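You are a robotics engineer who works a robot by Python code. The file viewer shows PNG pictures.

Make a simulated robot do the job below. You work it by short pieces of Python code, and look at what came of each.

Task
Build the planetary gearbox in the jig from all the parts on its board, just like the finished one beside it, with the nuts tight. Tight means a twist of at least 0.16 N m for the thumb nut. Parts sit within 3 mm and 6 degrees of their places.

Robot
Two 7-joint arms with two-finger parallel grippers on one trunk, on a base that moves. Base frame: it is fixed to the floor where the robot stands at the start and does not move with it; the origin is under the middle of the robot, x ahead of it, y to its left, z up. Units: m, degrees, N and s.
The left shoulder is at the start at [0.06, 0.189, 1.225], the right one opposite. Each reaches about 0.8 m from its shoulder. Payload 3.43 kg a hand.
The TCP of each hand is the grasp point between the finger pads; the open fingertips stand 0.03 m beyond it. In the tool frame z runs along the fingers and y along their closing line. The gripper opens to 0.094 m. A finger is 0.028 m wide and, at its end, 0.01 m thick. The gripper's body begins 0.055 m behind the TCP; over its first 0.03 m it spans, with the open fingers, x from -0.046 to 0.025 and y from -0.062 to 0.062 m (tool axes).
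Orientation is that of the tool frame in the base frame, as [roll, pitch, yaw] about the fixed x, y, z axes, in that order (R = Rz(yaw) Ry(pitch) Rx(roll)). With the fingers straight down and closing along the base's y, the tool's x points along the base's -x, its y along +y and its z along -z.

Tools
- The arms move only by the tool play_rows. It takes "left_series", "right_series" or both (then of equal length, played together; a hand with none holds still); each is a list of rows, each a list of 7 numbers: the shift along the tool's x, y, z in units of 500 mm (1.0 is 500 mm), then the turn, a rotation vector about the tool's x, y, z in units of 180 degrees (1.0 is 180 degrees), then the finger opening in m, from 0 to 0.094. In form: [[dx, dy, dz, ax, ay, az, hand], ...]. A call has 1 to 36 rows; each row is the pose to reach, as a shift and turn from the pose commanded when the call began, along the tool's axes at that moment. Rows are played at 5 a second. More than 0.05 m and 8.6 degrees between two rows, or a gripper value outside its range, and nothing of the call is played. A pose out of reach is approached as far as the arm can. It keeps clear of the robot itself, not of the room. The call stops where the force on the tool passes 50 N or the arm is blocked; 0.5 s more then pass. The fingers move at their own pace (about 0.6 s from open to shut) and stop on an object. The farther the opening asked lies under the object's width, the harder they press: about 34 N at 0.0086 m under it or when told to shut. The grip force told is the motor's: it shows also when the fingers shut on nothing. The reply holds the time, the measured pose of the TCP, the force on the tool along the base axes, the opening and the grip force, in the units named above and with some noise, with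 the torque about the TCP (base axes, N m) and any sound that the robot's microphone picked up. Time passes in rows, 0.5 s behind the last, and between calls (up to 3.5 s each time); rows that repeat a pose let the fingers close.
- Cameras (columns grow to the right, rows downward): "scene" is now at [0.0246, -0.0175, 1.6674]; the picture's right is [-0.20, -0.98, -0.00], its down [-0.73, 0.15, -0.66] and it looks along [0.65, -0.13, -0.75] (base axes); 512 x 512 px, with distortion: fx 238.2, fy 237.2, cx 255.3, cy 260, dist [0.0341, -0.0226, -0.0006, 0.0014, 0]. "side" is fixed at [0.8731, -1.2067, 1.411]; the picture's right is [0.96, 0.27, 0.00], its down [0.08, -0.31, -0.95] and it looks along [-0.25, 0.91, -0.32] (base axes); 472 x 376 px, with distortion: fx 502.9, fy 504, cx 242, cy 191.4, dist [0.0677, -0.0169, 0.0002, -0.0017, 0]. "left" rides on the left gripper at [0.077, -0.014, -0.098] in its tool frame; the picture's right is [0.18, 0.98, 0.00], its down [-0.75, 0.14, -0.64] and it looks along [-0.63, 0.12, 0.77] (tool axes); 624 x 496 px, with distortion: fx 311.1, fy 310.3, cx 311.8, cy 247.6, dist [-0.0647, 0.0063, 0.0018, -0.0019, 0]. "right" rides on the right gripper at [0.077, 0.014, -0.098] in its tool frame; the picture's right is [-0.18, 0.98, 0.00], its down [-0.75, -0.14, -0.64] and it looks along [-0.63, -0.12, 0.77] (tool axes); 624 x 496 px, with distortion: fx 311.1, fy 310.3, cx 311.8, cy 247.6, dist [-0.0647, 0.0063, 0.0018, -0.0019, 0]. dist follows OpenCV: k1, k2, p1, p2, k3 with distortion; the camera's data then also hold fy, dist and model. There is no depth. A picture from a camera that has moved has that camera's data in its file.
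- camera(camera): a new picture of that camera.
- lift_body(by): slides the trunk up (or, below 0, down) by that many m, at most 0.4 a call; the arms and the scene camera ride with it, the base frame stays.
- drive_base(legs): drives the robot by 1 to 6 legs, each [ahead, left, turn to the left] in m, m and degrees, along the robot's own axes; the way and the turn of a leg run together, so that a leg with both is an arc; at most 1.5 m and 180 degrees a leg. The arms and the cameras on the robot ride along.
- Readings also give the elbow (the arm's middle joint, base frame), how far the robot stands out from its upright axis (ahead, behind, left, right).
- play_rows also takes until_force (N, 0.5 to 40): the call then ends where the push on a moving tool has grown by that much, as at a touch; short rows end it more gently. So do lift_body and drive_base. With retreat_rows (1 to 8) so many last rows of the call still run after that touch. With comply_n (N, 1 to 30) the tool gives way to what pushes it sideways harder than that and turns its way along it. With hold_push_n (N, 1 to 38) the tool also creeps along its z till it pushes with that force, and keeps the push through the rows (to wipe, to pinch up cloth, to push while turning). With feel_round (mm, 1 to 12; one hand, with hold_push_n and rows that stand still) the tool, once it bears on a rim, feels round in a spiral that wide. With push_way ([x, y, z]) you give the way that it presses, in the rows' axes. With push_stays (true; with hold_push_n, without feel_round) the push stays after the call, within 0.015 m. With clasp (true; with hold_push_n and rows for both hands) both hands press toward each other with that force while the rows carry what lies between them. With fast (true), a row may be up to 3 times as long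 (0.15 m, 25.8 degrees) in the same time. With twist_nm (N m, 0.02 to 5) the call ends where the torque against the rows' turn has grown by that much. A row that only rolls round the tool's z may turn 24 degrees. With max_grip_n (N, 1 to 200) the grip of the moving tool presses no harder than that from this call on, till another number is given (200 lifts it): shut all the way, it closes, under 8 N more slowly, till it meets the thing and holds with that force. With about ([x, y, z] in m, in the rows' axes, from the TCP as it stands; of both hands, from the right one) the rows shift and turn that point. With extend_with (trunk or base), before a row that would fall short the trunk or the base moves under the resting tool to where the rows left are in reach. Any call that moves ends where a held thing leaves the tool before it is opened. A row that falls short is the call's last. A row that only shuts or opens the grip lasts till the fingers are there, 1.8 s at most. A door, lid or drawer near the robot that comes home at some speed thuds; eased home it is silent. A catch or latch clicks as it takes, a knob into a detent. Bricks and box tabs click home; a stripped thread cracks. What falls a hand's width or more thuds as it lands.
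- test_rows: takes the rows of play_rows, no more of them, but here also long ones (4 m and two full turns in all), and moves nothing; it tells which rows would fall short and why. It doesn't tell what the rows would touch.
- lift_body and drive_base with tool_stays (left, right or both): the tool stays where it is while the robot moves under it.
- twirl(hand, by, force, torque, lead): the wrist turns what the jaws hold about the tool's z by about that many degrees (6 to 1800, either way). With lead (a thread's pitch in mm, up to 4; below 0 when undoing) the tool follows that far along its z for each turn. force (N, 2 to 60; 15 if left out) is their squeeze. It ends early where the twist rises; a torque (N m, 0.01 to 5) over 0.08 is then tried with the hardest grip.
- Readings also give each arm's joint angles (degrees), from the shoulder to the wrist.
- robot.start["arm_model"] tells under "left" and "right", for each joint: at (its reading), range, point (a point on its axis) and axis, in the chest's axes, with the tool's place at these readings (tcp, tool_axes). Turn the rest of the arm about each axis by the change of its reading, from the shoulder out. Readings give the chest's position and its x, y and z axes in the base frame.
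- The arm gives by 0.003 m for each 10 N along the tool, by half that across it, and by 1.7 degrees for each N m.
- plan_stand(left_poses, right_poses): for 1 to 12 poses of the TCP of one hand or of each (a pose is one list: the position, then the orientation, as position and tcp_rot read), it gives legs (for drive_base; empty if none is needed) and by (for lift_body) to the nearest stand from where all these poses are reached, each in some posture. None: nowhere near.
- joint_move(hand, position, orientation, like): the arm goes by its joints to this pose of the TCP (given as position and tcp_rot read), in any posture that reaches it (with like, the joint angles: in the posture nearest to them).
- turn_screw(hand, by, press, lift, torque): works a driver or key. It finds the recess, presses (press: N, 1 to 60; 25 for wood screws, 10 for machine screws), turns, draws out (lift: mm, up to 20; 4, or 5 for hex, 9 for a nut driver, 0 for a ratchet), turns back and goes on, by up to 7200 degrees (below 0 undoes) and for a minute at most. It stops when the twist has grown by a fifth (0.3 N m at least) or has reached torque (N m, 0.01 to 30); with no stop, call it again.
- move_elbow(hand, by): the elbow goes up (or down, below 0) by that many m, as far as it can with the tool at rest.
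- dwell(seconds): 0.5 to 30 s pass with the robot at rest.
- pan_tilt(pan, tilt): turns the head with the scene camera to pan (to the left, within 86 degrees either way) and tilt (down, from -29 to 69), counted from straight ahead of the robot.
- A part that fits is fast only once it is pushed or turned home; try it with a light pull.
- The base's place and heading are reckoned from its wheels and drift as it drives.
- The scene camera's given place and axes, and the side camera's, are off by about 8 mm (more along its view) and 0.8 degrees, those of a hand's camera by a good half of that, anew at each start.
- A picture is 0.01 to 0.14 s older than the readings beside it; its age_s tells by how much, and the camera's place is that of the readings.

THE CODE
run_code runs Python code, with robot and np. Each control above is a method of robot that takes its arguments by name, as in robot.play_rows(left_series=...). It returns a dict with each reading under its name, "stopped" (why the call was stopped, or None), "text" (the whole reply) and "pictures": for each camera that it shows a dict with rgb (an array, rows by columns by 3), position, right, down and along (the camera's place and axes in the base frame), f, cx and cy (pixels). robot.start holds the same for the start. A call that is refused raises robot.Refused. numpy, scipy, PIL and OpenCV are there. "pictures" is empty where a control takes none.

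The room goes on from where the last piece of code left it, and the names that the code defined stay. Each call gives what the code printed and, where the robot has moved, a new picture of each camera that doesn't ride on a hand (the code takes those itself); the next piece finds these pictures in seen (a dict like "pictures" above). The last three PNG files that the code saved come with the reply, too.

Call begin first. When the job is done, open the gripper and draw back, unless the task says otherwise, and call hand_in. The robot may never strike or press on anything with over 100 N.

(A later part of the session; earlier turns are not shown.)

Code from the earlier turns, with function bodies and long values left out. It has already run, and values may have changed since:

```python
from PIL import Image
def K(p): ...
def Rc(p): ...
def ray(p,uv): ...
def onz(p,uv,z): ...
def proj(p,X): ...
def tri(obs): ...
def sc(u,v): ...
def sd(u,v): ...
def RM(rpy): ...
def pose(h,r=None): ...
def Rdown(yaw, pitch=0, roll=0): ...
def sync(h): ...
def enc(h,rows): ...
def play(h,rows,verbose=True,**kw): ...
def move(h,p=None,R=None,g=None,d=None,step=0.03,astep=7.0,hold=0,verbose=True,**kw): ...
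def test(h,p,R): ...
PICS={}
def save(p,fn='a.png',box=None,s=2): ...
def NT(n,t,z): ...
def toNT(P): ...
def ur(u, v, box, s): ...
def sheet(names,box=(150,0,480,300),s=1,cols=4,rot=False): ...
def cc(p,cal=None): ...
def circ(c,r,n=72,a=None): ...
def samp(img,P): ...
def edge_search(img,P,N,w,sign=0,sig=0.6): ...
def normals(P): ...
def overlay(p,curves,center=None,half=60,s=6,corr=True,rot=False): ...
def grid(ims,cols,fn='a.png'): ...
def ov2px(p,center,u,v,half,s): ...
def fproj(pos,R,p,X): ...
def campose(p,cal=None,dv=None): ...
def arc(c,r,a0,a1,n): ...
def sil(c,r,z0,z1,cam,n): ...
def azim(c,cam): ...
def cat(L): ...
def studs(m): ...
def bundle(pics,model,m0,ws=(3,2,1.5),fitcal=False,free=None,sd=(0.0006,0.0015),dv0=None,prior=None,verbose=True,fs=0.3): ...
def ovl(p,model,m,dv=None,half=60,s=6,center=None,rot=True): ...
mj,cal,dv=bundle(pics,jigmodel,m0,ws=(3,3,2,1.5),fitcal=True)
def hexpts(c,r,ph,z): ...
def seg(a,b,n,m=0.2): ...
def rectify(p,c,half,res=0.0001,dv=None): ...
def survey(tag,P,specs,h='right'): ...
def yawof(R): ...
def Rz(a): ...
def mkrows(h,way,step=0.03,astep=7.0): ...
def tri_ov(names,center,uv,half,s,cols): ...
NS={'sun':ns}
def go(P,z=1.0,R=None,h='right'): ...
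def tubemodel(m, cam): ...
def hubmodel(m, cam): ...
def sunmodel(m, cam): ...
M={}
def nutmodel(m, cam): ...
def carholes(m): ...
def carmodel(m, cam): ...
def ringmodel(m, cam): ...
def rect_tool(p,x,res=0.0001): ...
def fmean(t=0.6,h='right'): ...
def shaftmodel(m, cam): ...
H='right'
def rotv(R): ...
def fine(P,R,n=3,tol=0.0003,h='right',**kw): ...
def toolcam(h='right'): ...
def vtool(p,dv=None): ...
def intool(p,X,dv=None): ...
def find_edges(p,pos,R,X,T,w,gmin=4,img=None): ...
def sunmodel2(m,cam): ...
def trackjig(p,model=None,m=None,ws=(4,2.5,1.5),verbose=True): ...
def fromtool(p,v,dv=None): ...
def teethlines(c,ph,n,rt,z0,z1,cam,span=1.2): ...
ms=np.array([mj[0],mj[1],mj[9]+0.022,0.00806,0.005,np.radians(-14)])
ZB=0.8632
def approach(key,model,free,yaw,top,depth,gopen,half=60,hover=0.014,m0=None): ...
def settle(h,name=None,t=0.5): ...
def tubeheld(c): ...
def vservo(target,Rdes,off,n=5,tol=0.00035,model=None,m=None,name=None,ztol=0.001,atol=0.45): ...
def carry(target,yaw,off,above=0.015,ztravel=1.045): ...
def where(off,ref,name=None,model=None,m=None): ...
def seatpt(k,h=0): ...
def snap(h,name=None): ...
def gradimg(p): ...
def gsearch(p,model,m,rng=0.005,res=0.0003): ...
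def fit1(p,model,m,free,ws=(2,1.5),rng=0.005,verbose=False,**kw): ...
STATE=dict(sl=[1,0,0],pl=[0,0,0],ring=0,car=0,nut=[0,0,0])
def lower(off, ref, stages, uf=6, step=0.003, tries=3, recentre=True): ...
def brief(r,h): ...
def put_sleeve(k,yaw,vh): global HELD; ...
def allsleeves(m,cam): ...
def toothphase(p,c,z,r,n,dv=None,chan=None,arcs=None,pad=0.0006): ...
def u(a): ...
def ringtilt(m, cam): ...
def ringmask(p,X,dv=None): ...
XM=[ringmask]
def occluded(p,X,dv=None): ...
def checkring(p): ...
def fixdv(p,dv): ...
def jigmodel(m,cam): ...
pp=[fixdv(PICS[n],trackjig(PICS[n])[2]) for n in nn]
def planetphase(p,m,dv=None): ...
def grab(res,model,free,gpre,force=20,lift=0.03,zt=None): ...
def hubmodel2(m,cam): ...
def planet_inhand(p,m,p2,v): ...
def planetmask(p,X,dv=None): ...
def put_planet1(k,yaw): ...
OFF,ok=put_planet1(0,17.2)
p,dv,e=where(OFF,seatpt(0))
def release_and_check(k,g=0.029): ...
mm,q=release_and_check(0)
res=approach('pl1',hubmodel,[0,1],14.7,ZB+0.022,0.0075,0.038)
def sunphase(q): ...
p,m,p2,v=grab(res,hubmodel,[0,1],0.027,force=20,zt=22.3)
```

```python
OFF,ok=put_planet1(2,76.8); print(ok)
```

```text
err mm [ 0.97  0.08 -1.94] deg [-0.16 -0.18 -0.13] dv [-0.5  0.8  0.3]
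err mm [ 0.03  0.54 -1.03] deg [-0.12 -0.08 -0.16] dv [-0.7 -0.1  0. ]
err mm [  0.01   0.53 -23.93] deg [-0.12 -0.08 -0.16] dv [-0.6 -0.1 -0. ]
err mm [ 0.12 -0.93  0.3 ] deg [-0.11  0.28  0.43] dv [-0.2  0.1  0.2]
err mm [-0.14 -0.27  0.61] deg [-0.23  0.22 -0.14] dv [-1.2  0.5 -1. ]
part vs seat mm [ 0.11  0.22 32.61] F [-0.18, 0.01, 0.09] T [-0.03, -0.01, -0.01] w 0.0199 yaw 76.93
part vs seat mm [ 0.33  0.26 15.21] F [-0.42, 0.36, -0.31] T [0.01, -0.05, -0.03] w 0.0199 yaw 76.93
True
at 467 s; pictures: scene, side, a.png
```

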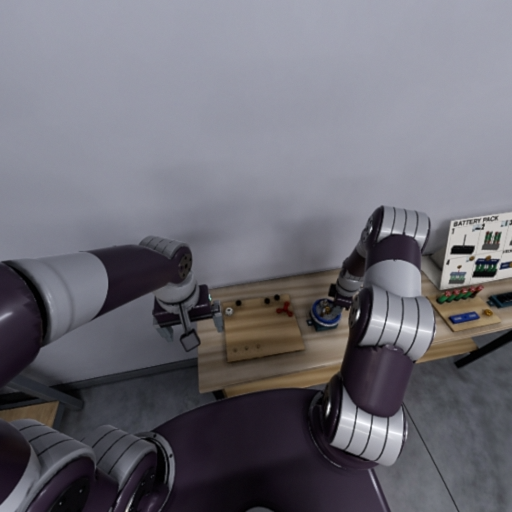

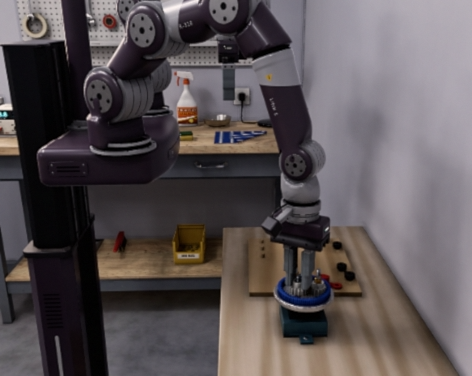

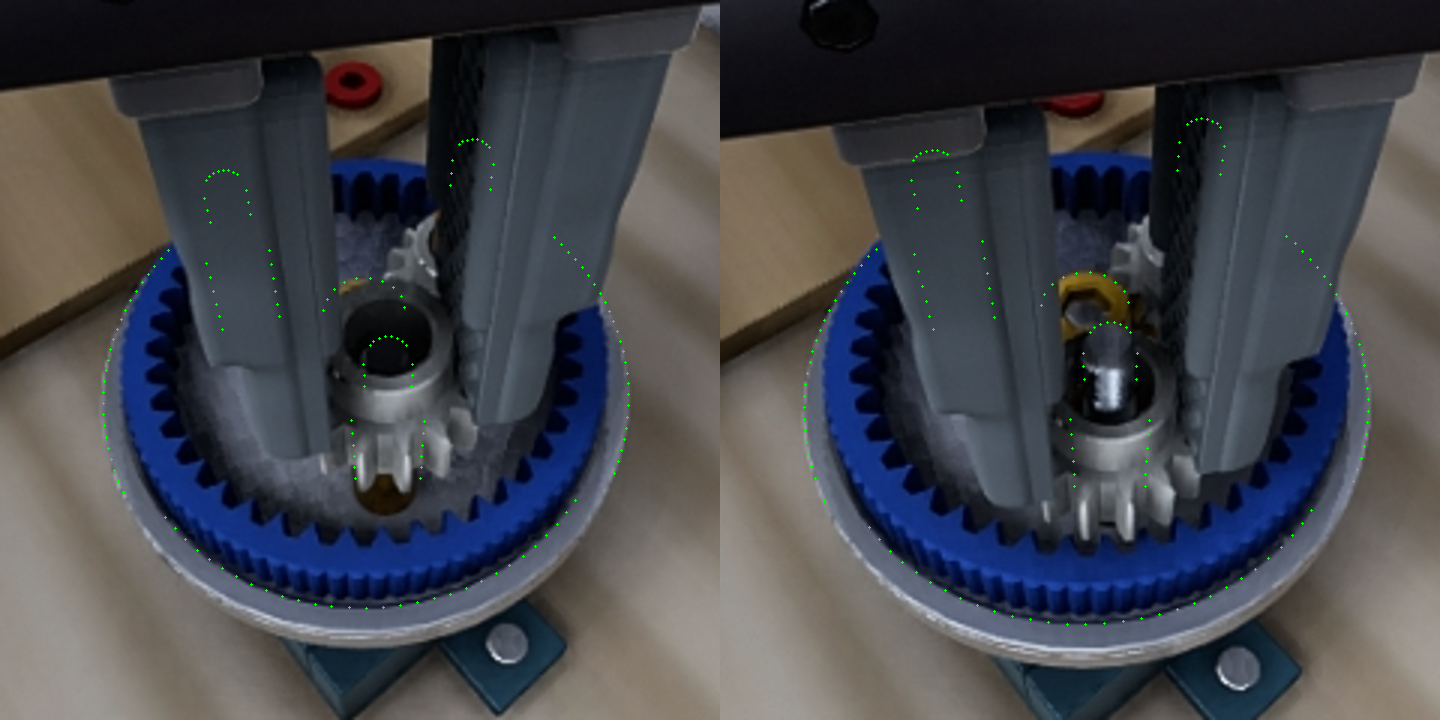

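```python
r=move(H,d=[-0.0001,-0.0001,-0.0150],step=0.0015,until_force=5)
p,dv,e=where(OFF,seatpt(2))
grid([ovl(p,jigmodel,mj,dv,half=130,s=4)],1)
```

```text
t470.1 pos [ 0.7618 -0.3823  0.9673] rot [-179.8, -0.2, -103.1] F [0.1, -0.4, -1.0] T [0.04, 0.01, 0.0] w 0.0199 ff 17.1
part vs seat mm [ 0.78 -0.18  1.18] F [0.04, 0.29, -0.28] T [0.0, -0.01, 0.01] w 0.0199 yaw 76.89
at 471 s; pictures: scene, side, a.png
```

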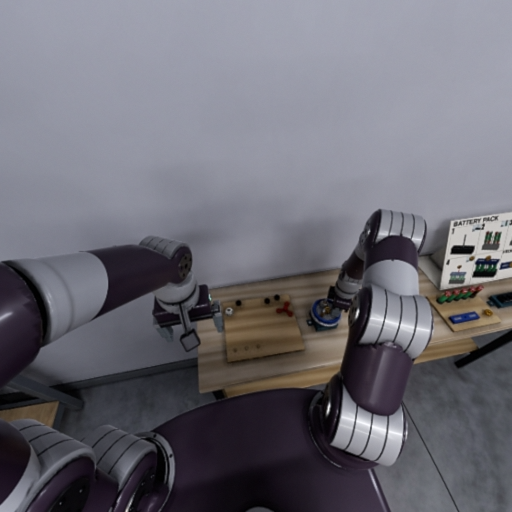

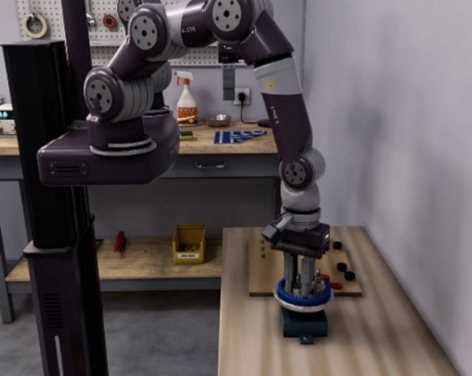

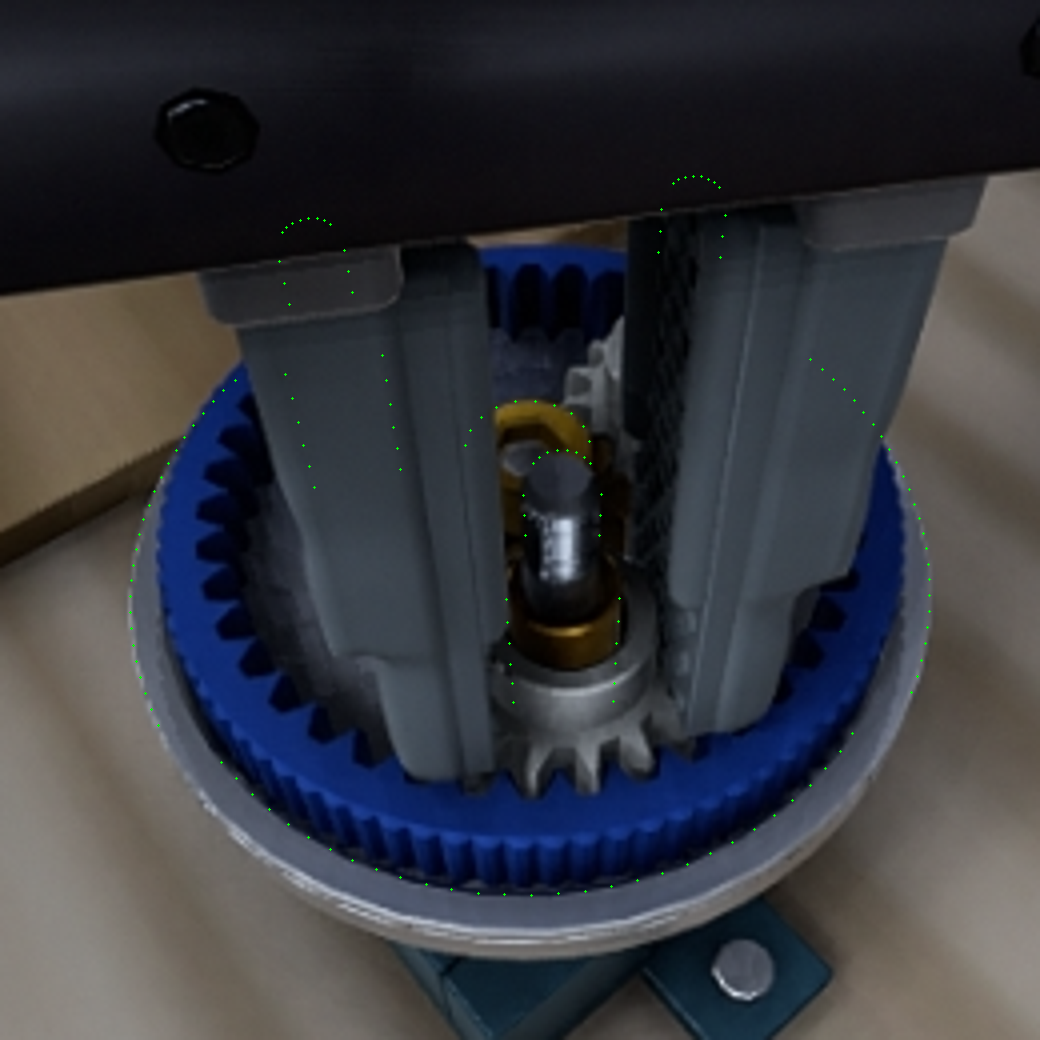

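```python
mm,q=release_and_check(2); print(sunphase(q))
sync(H)
res=approach('pl2',hubmodel,[0,1],5.3,ZB+0.022,0.0075,0.038)
if res: print(planetphase(*res),yawof(vtool(res[0])[1]))
```

```text
dv [-0.68 -0.03  0.05  0.23 -0.13  0.54] true tcp [ 766.97 -356.59 1035.78] vs cmd [-0.52 -0.4   0.78] vs read [-0.53  0.31 -0.22] tilt [0.07 0.22] yaw 16.25
ring off [ 0.7693 -0.0801] tooth (np.float64(3.223019152039178), np.float64(44.2666243116874)) want 3.2428571428571438
sun -13.395507794031516
(np.float64(18.44389041760487), np.float64(18.282062000894115))
pl2 shift [-0.1  0.1] in tool [ 0.9  0.1 43. ] good 0.88
down: in tool [ 1.52 -1.09 21.28] [0.7606 0.015  0.9058] [0.04, 0.3, -0.21]
(np.float64(17.996079793245936), np.float64(43.65007960670462)) 5.31479037785947
at 485 s; pictures: scene, side, c.png, a.png
```

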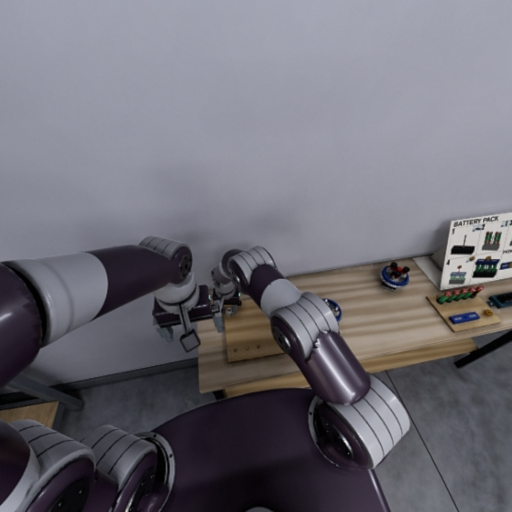

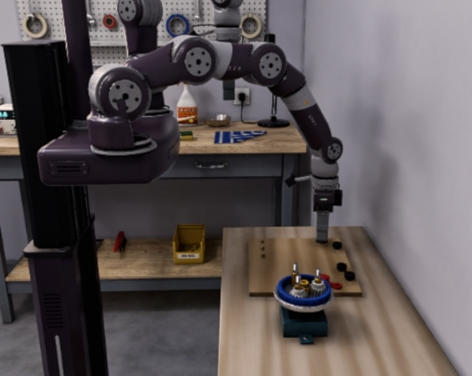

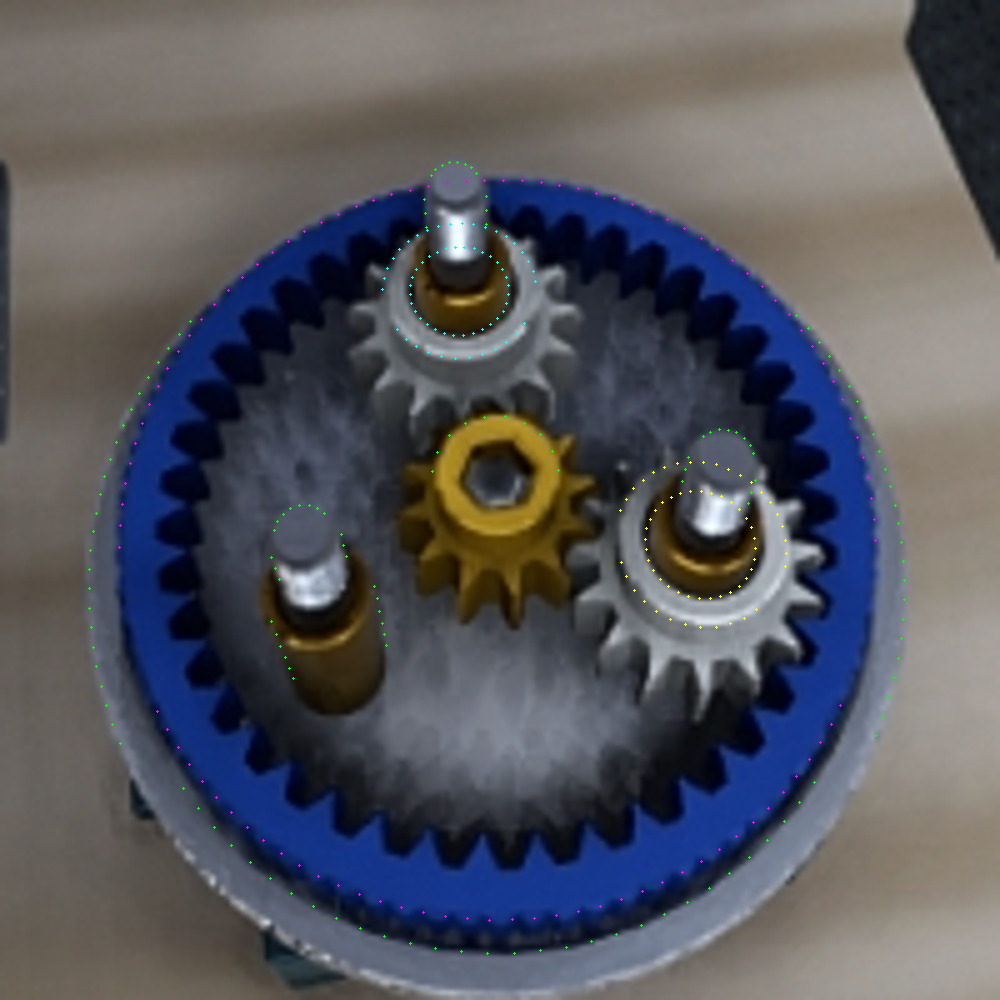

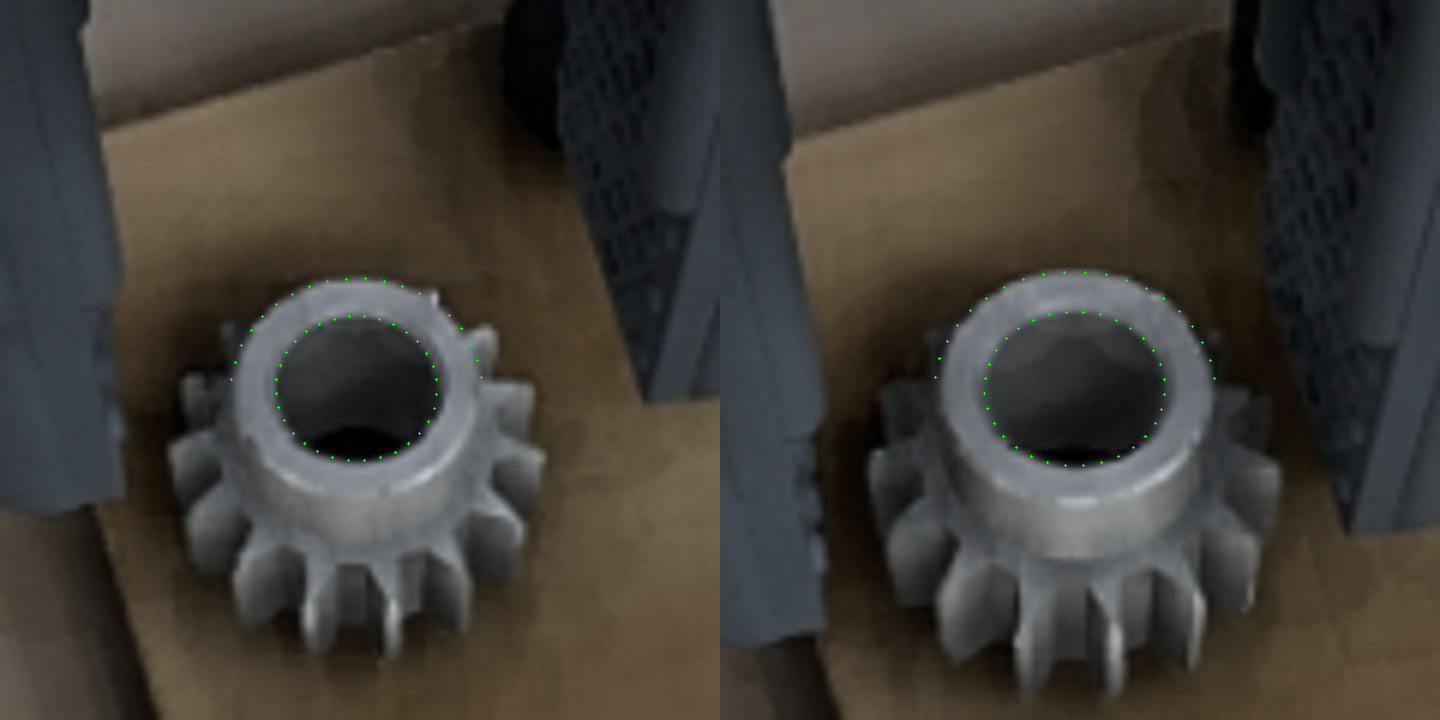

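```python
p,m,p2,v=grab(res,hubmodel,[0,1],0.027,force=20,zt=22.3)
vh,rel0,rel=planet_inhand(p,m,p2,v)
```

```text
before [-1.01  0.34 22.98]
t489.0 pos [0.7601 0.0137 0.9079] rot [-179.9, 0.2, -174.6] F [0.8, 0.2, -0.1] T [0.01, 0.0, 0.01] w 0.02 ff 20.7
w 0.02 [0.11, 0.13, -0.2]
in hand [-0.204  -0.1433 22.9731] rel phase before -11.113850003926892 after -10.541127526064248 47.67983594586598
at 491 s; pictures: scene, side, b.png
```

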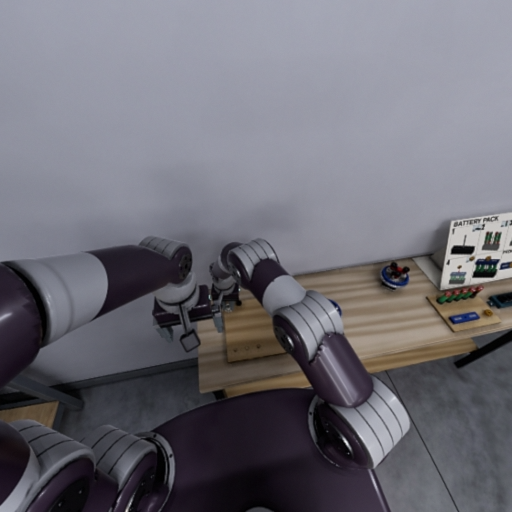

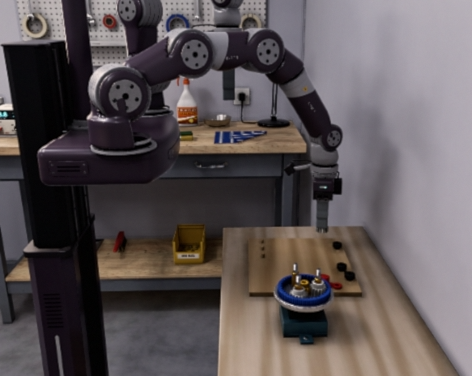

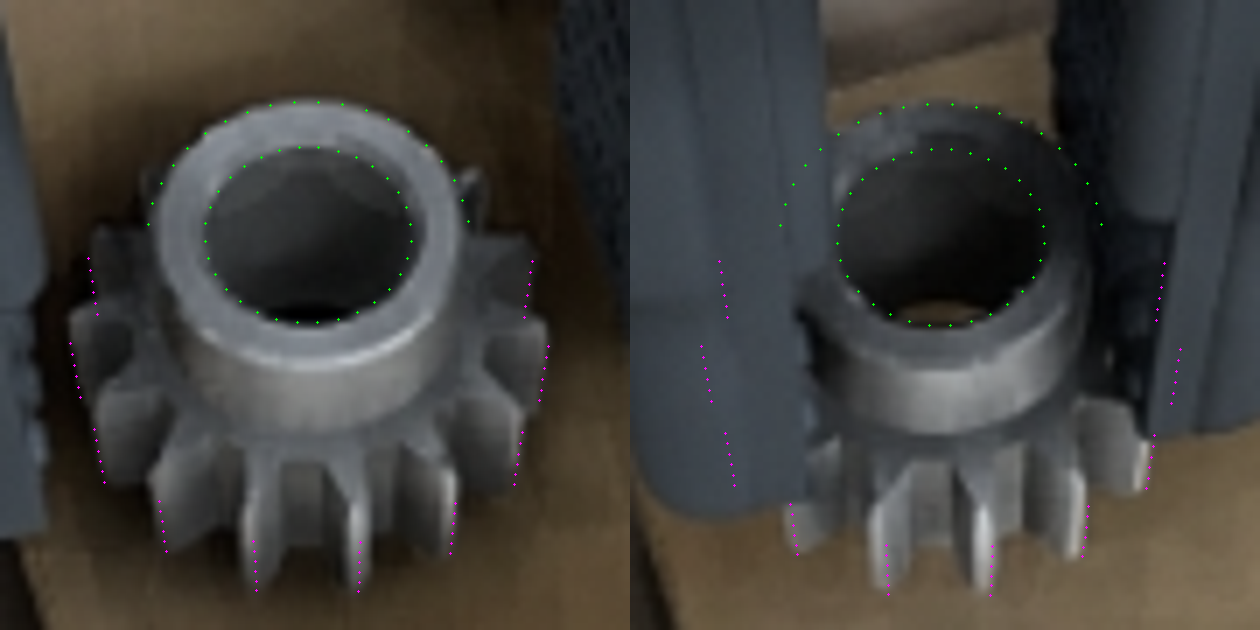

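```python
vh[1]=0
OFF,ok=put_planet1(1,-43.7); print(ok)
```

```text
err mm [ 0.44  1.67 -6.23] deg [ 0.25 -0.28  0.09] dv [ 0.2 -0.1  0.3]
err mm [-0.14  0.4   0.49] deg [-0.2   0.13  0.17] dv [-0.2  0.1  0.4]
err mm [ -0.1    0.39 -22.67] deg [-0.2   0.13  0.17] dv [-0.2  0.1  0.6]
err mm [-0.62 -0.14  0.02] deg [0.21 0.1  0.12] dv [0.2 0.4 0.3]
err mm [0.19 0.43 0.06] deg [0.19 0.07 0.13] dv [-1.2 -0.4  0.6]
err mm [0.07 0.02 0.57] deg [-0.08 -0.05 -0.35] dv [-0.2 -0.4  0.4]
part vs seat mm [-0.07  0.02 32.32] F [0.16, 0.42, -0.6] T [0.05, 0.03, -0.04] w 0.02 yaw -43.35
part vs seat mm [-0.17 -0.84 14.63] F [-0.44, 1.38, 0.05] T [0.03, -0.02, 0.02] w 0.02 yaw -43.52
True
at 505 s; pictures: scene, side, a.png
```

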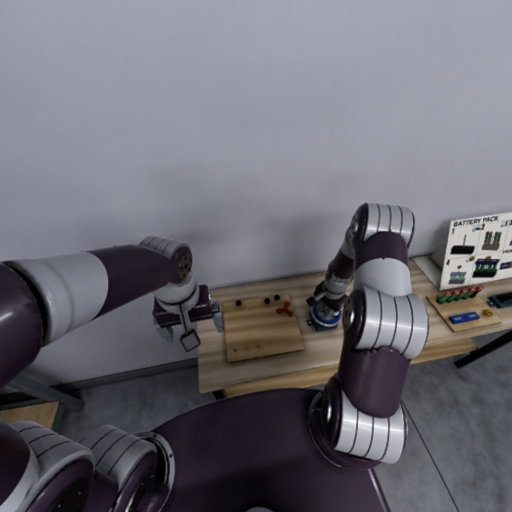

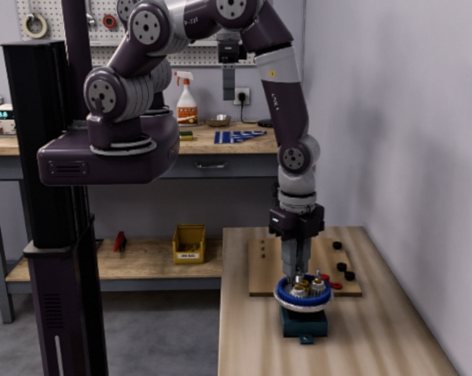

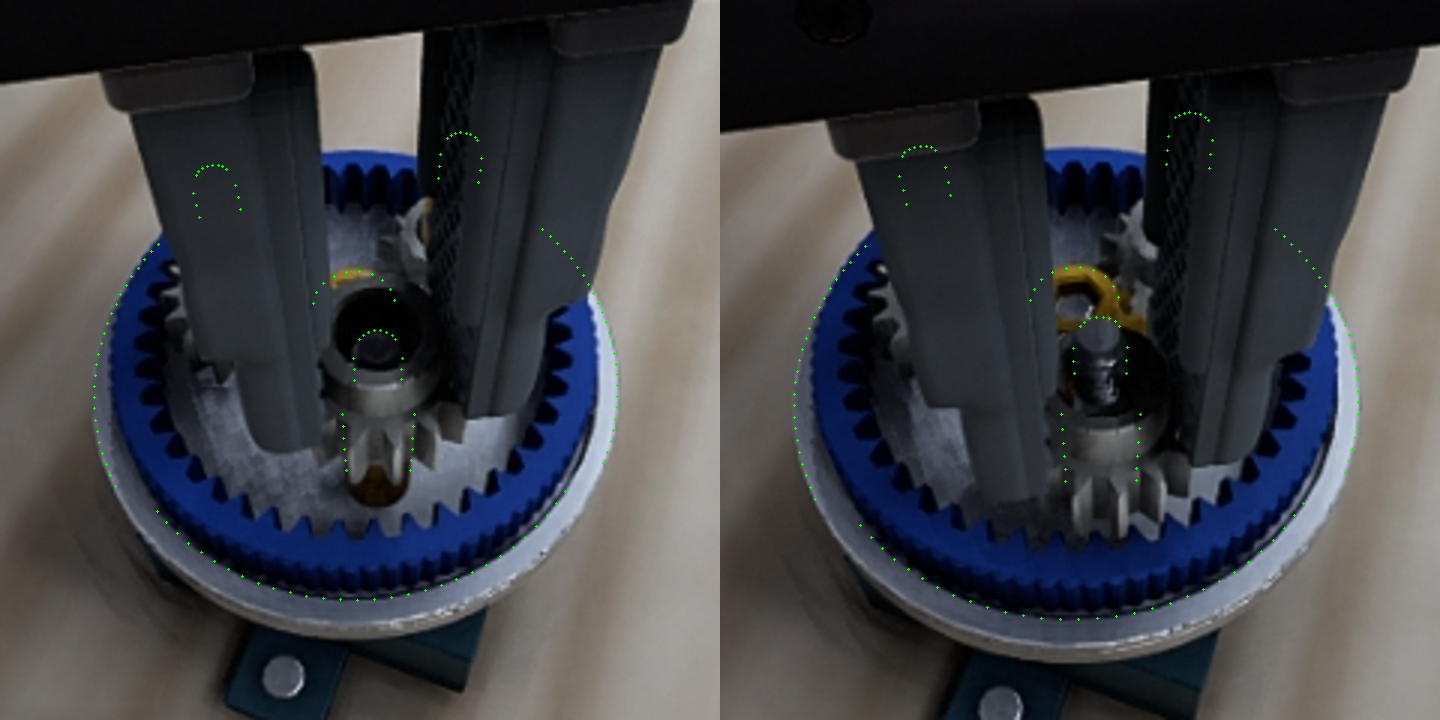

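```python
move(H,d=[0.0001,0.0008,0],verbose=False,hold=1)
r=move(H,d=[0,0,-0.0142],step=0.0015,until_force=5)
p,dv,e=where(OFF,seatpt(1))
grid([ovl(p,jigmodel,mj,dv,half=130,s=4)],1)
```

```text
t508.2 pos [ 0.7471 -0.3363  0.9669] rot [-180.0, 0.1, 136.6] F [0.6, -0.8, 2.8] T [-0.04, -0.12, -0.01] w 0.02 ff 20.3
part vs seat mm [-0.18  0.97  1.62] F [0.7, -0.24, 2.62] T [-0.07, -0.06, 0.03] w 0.02 yaw -43.37
at 509 s; pictures: scene, side, a.png
```

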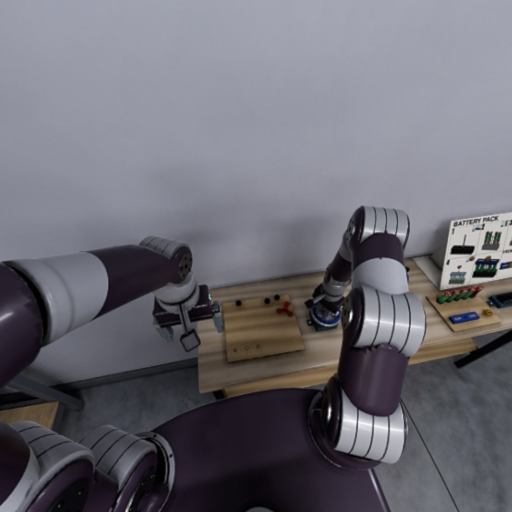

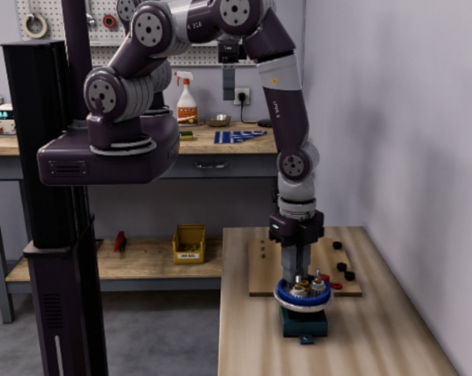

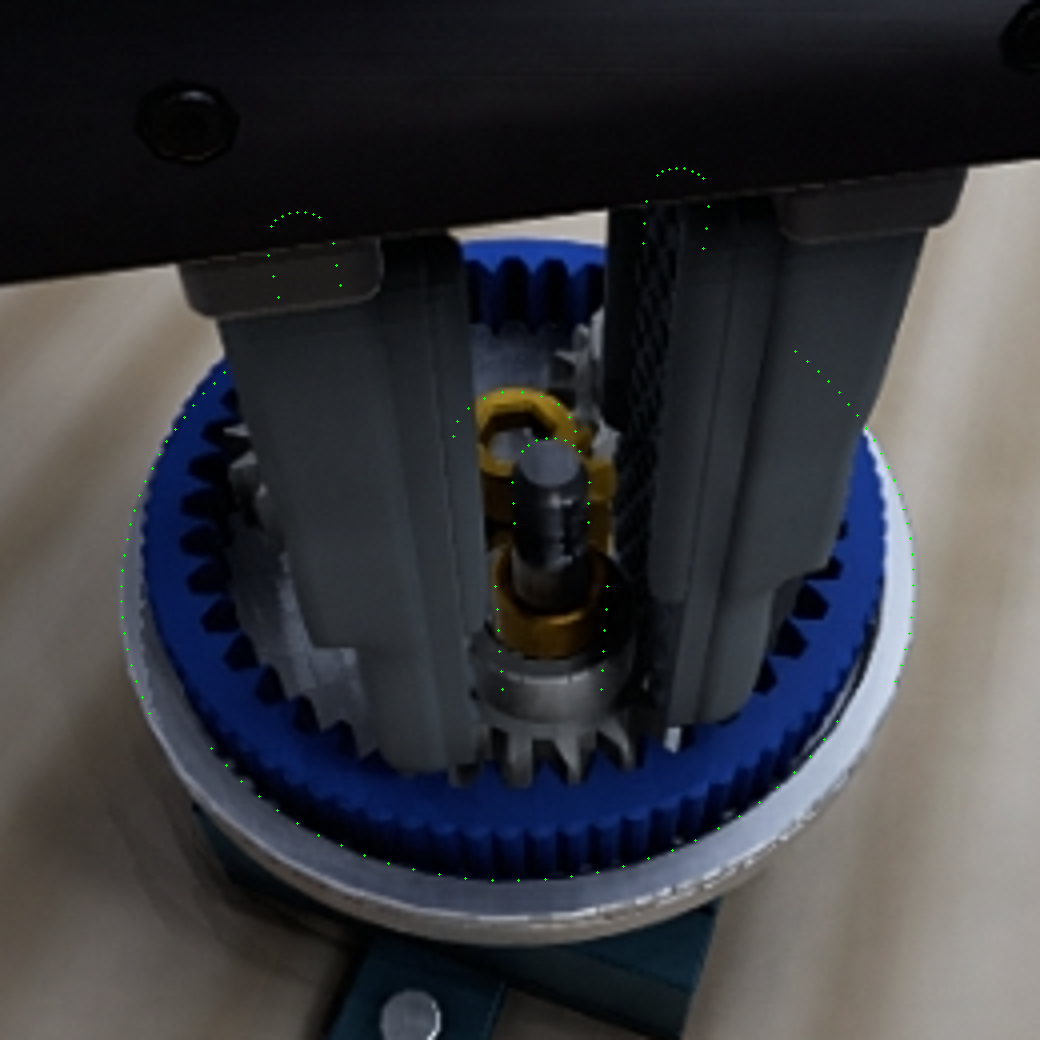

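```python
mm,q=release_and_check(1)
def gearcheck(tag):
    nn=survey(tag,np.array([mj[0],mj[1],0.92]),[(0,0,.115,0),(-100,0,.11,0),(100,0,.11,0),(0,30,.10,-0.03)])
    move(H,[mj[0],mj[1],1.04],Rdown(16.2),verbose=False)
    pp=[fixdv(PICS[n],trackjig(PICS[n],verbose=False)[2]) for n in nn]
    mm,_,_=bundle(pp,ringtilt,[mj[0],mj[1],mj[9]+0.012,0.05,0,0],ws=(3,2,1.5),sd=(1e-4,1e-4),verbose=False)
    print('ring',(mm[:3]-[mj[0],mj[1],mj[9]])*1000,np.degrees(mm[4:]))
    cur=[lambda c:ringtilt(mm,c)]
    if not STATE['car']:
        ms2,_,_=bundle(pp,sunmodel2,ms,ws=(3,2,1.5),free=[0,1,2,5],sd=(1e-4,1e-4),verbose=False); print('sun',(ms2[:3]-[mj[0],mj[1],mj[9]])*1000,np.degrees(ms2[5]))
        cur.append(lambda c:sunmodel2(ms2,c))
    def hubnear(m,cam):
        az=azim(m,cam); return cat([arc(m[:3],m[3]-0.0004,az-1.3,az+1.3,14),arc(m[:3],m[3],az+1.4,az+2.1,5),arc(m[:3],m[3],az-2.1,az-1.4,5),arc(m[:3],m[4],az-1.4,az+1.4,14)])
    for k in range(3):
        mp,_,_=bundle(pp,hubnear,[*seatpt(k,0.022),0.01065,0.00683],ws=(2.5,2,1.5),free=[0,1,2],sd=(1e-4,1e-4),verbose=False); print('planet',k,(mp[:3]-seatpt(k))*1000)
        cur.append(lambda c,mp=mp:hubnear(mp,c))
    grid([ovl(p,lambda m,c:cat([f(c) for f in cur]),None,None,half=110,s=3,center=[mj[0],mj[1],0.94]) for p in pp],2)
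    return pp
pp=gearcheck('gc')
```

```text
dv [ 0.08  0.28  1.44  0.16 -0.13  0.38] true tcp [ 768.38 -356.08 1035.49] vs cmd [0.89 0.11 0.49] vs read [-0.32  0.12  2.09] tilt [0.39 0.3 ] yaw 16.05
ring off [0.3998 0.5807] tooth (np.float64(3.1728144872088677), np.float64(44.1845246092577)) want 3.2428571428571438
sun -17.164436717049274
ring [ 0.0496  0.5925 12.601 ] [0.0359 0.015 ]
sun [ 0.0894 -0.2522 22.078 ] -15.03908476426539
planet 0 [-0.0004 -0.3466 21.4768]
planet 1 [ 0.0111  0.8598 21.5383]
planet 2 [ 0.3165 -0.2374 21.5117]
at 532 s; pictures: scene, side, c.png, a.png
```

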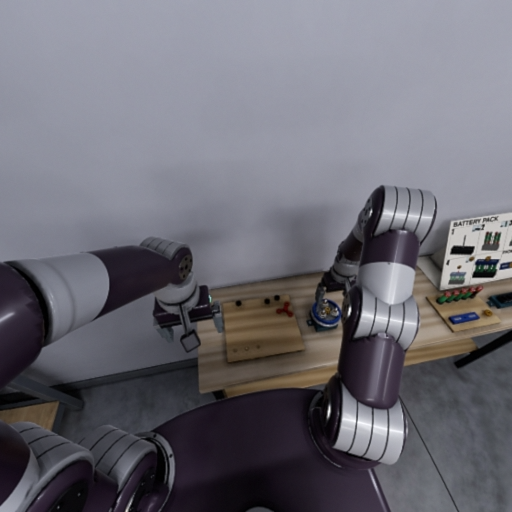

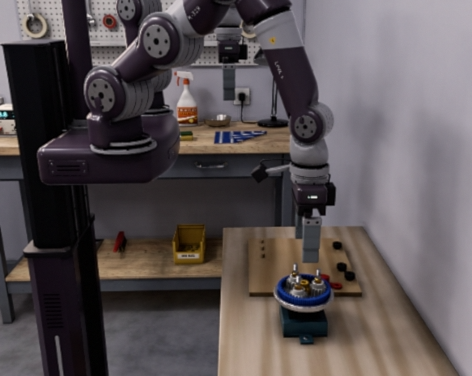

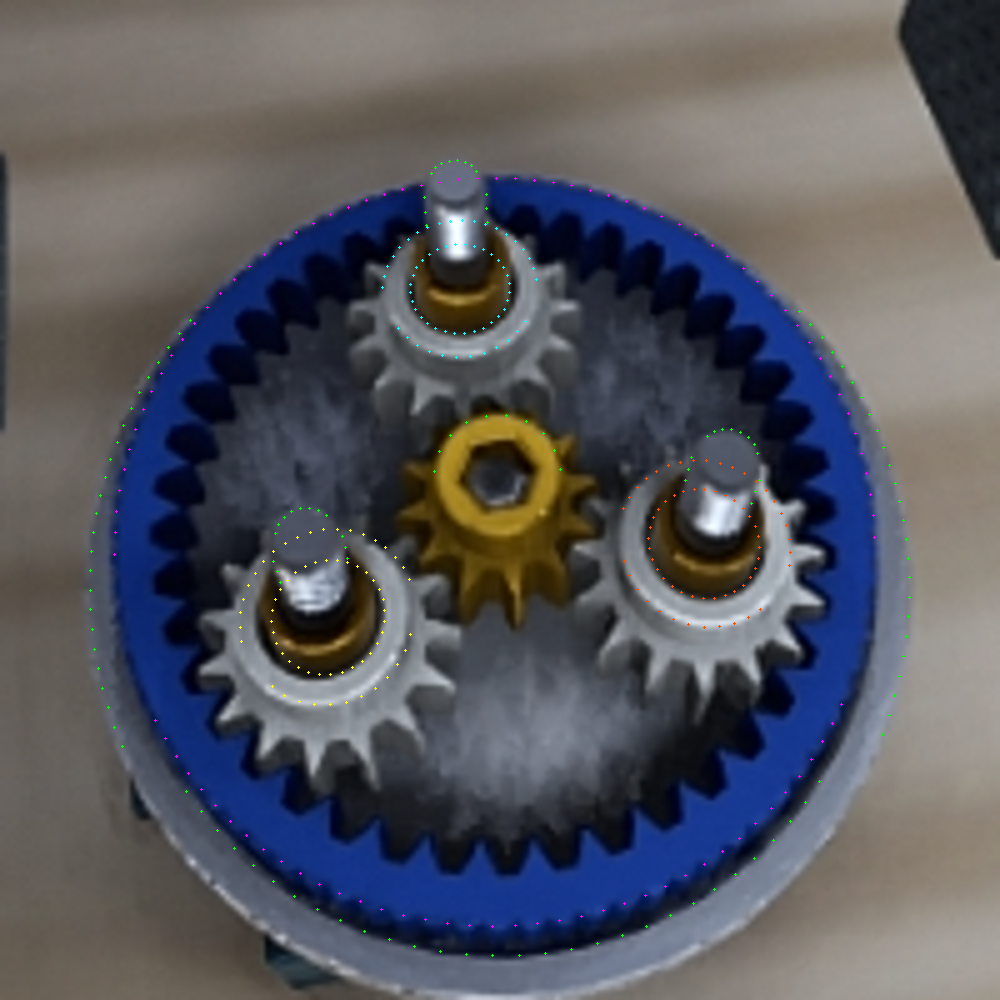

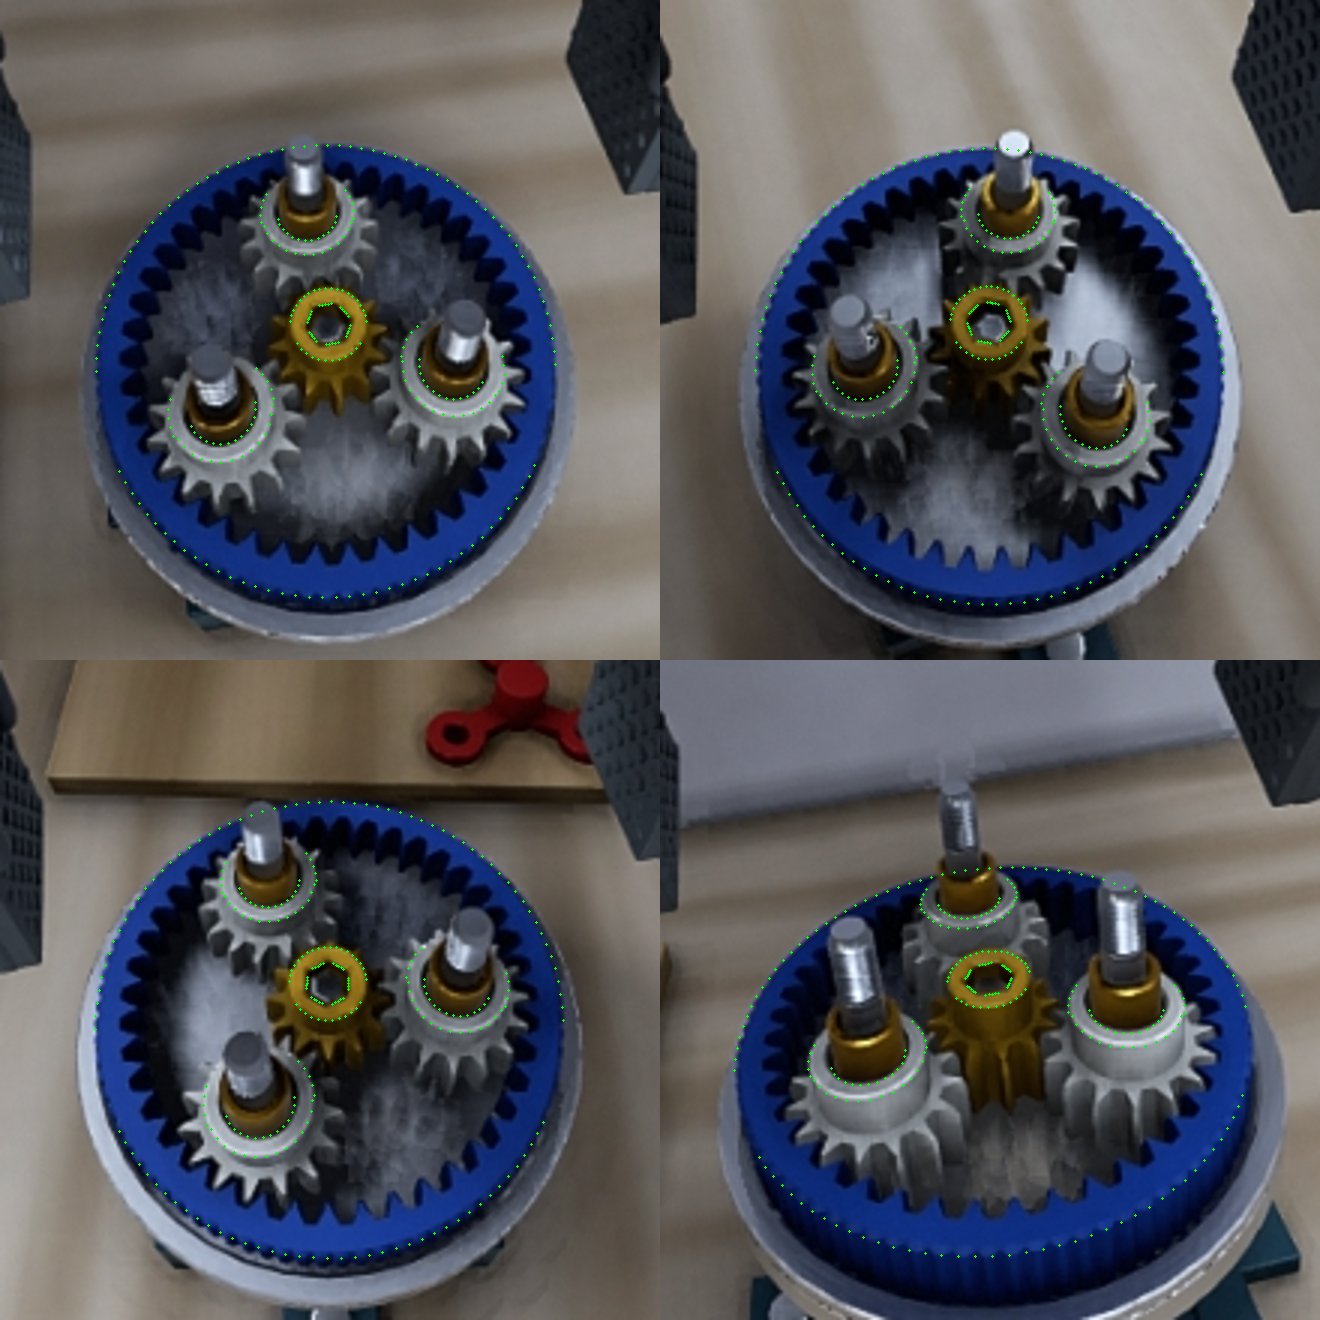

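```python
mc=M['car'].copy(); mc[4]=0.02702
mc,_,dv=bundle([PICS[n] for n in NS['car']],carmodel,mc,free=[0,1,2,3,5,6,7,8]); print((mc[[2,7]]-ZB)*1000,np.degrees(mc[3])); M['car']=mc
def carmodel2(m,cam):
    L=[carmodel(m,cam)]
    for c in carholes(m):
        a=azim(c,cam); L.append(arc([c[0],c[1],m[9]],m[6],a-0.7,a+0.7,8))
    return cat(L)
mc2,_,dv=bundle([PICS[n] for n in NS['car']],carmodel2,np.r_[mc,ZB],free=[9],dv0=dv); print((mc2[[2,7,9]]-mc2[9])*1000)
sync(H)
res=approach('car',carmodel,[0,1,3],np.degrees(mc[3])-90,mc[7],0.0105,0.032,half=80)
if res: print(np.degrees(res[1][3]),yawof(vtool(res[0])[1]))
```

```text
med res [0.2  0.19 0.2  0.18] 
m [ 794.79 -208.74  867.92 1866.24   27.02    4.67   10.47  881.74    8.98] 
sig [0.31 0.31 0.35 1.26 0.03 0.04 0.35 0.03]
[ 4.7218 18.542 ] 106.92748737681531
med res [0.19 0.2  0.22 0.17] 
m [ 794.79 -208.74  867.92 1866.24   27.02    4.67   10.47  881.74    8.98  863.46] 
sig [0.11]
[ 4.4661 18.2863  0.    ]
car shift [-0.6 -0.1] in tool [-0.4  1.1 58.7] good 0.84
down: in tool [-0.12 -0.48 34.11] [ 0.7943 -0.2087  0.902 ] [0.25, 0.12, 0.09]
106.87797229619922 17.028396064619034
at 539 s; pictures: scene, side, a.png
```

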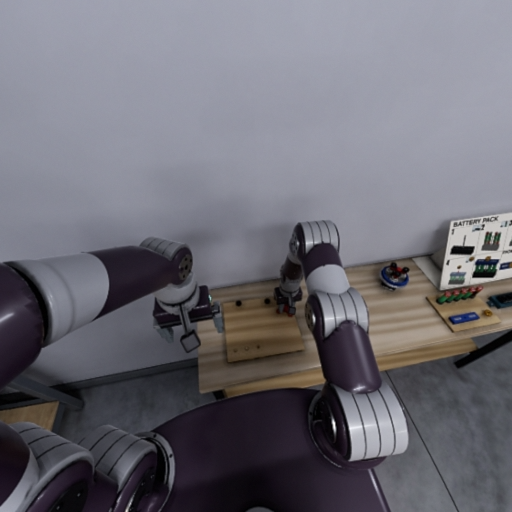

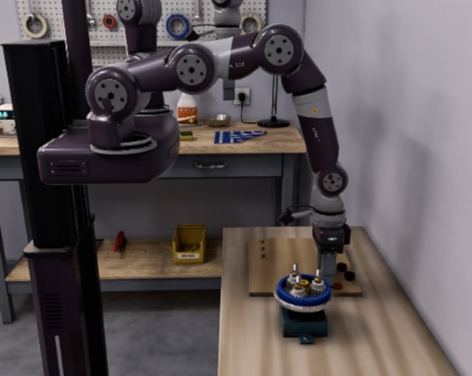

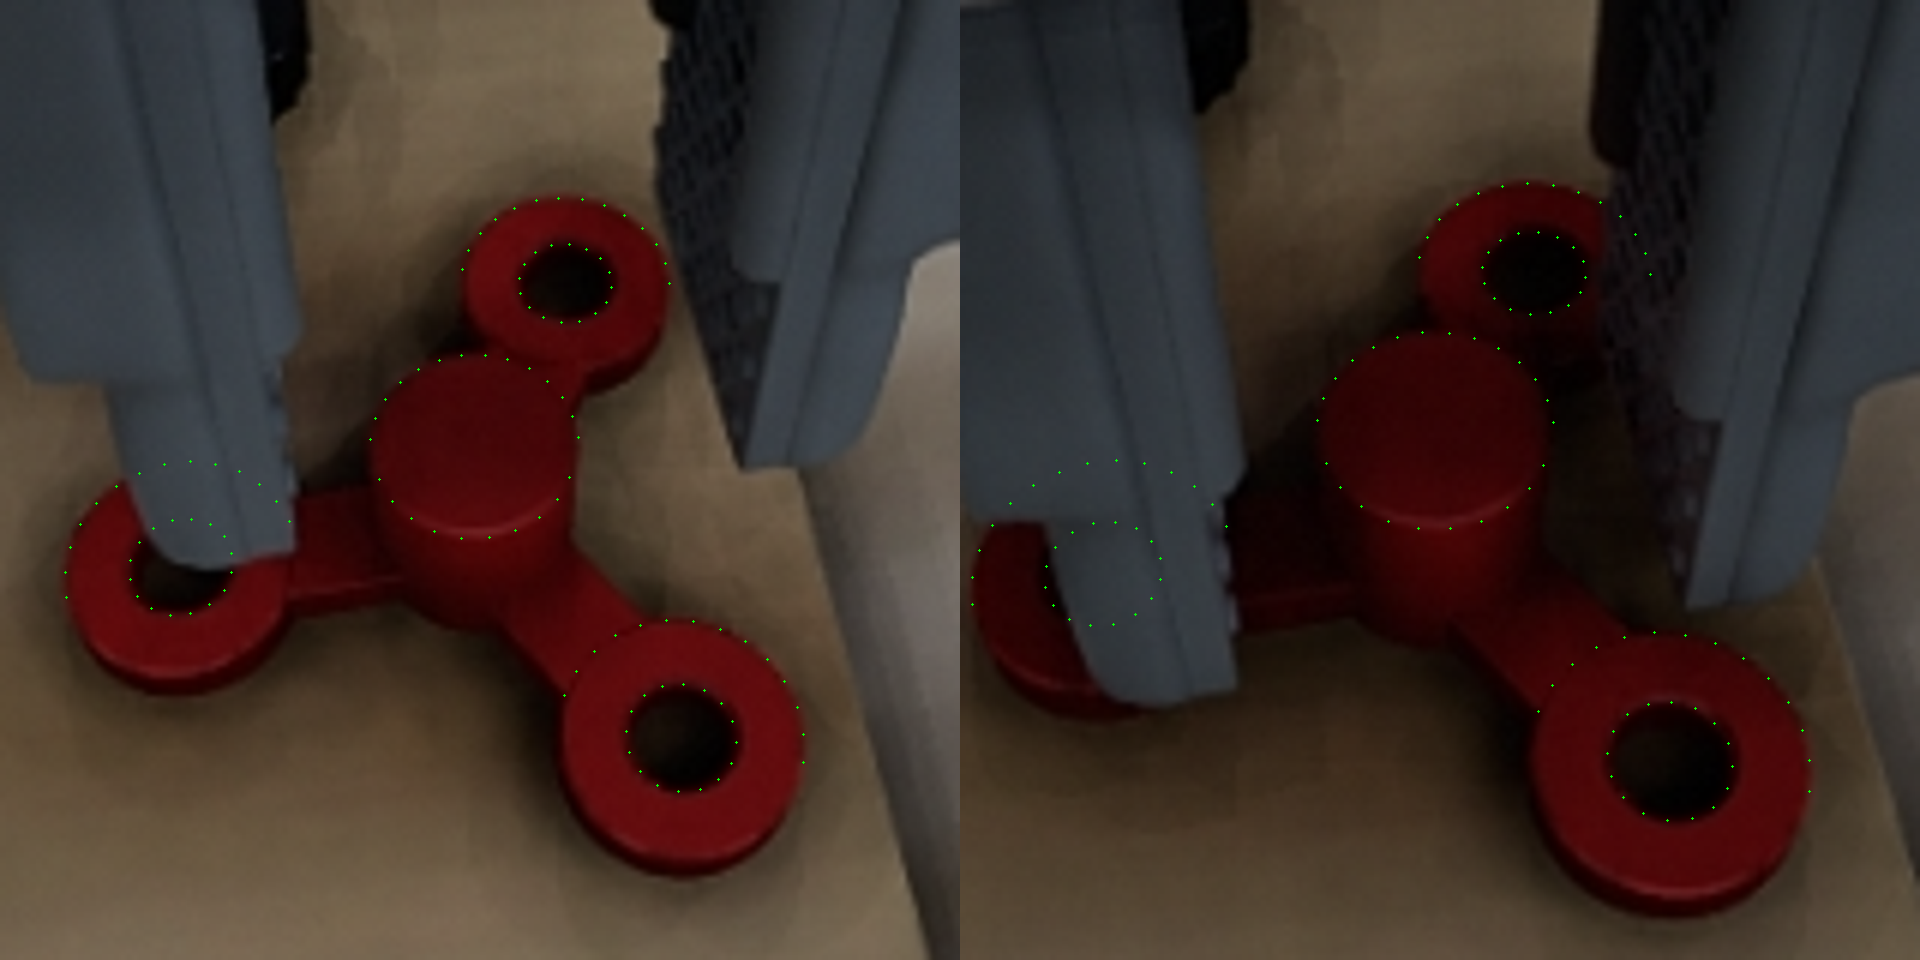

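```python
p,m,p2,v=grab(res,carmodel,[0,1,3],0.024,force=25)
v[1]=0; c=fromtool(p2,v); m2=m.copy(); m2[:3]=c; m2[7]=c[2]+m[7]-m[2]; m2[3]=m[3]+np.radians(yawof(vtool(p2)[1])-yawof(vtool(p)[1]))
m3=fit1(p2,carmodel,m2,[0,1,3],rng=0.002); vh=intool(p2,m3); relc=np.degrees(m3[3])-yawof(vtool(p2)[1]); print(vh,relc)
grid([ovl(p2,carmodel,m3,half=90,s=5)],1)
```

```text
before [-0.12 -0.48 34.11]
t541.0 pos [ 0.7943 -0.2084  0.9015] rot [-179.9, -0.2, -162.9] F [-0.1, -0.1, 0.1] T [0.02, 0.01, 0.01] w 0.0165 ff 20.5
w 0.0165 [0.48, 0.07, 0.42]
[-0.3807 -0.1107 34.1133] 89.82011489322
at 543 s; pictures: scene, side, a.png
```

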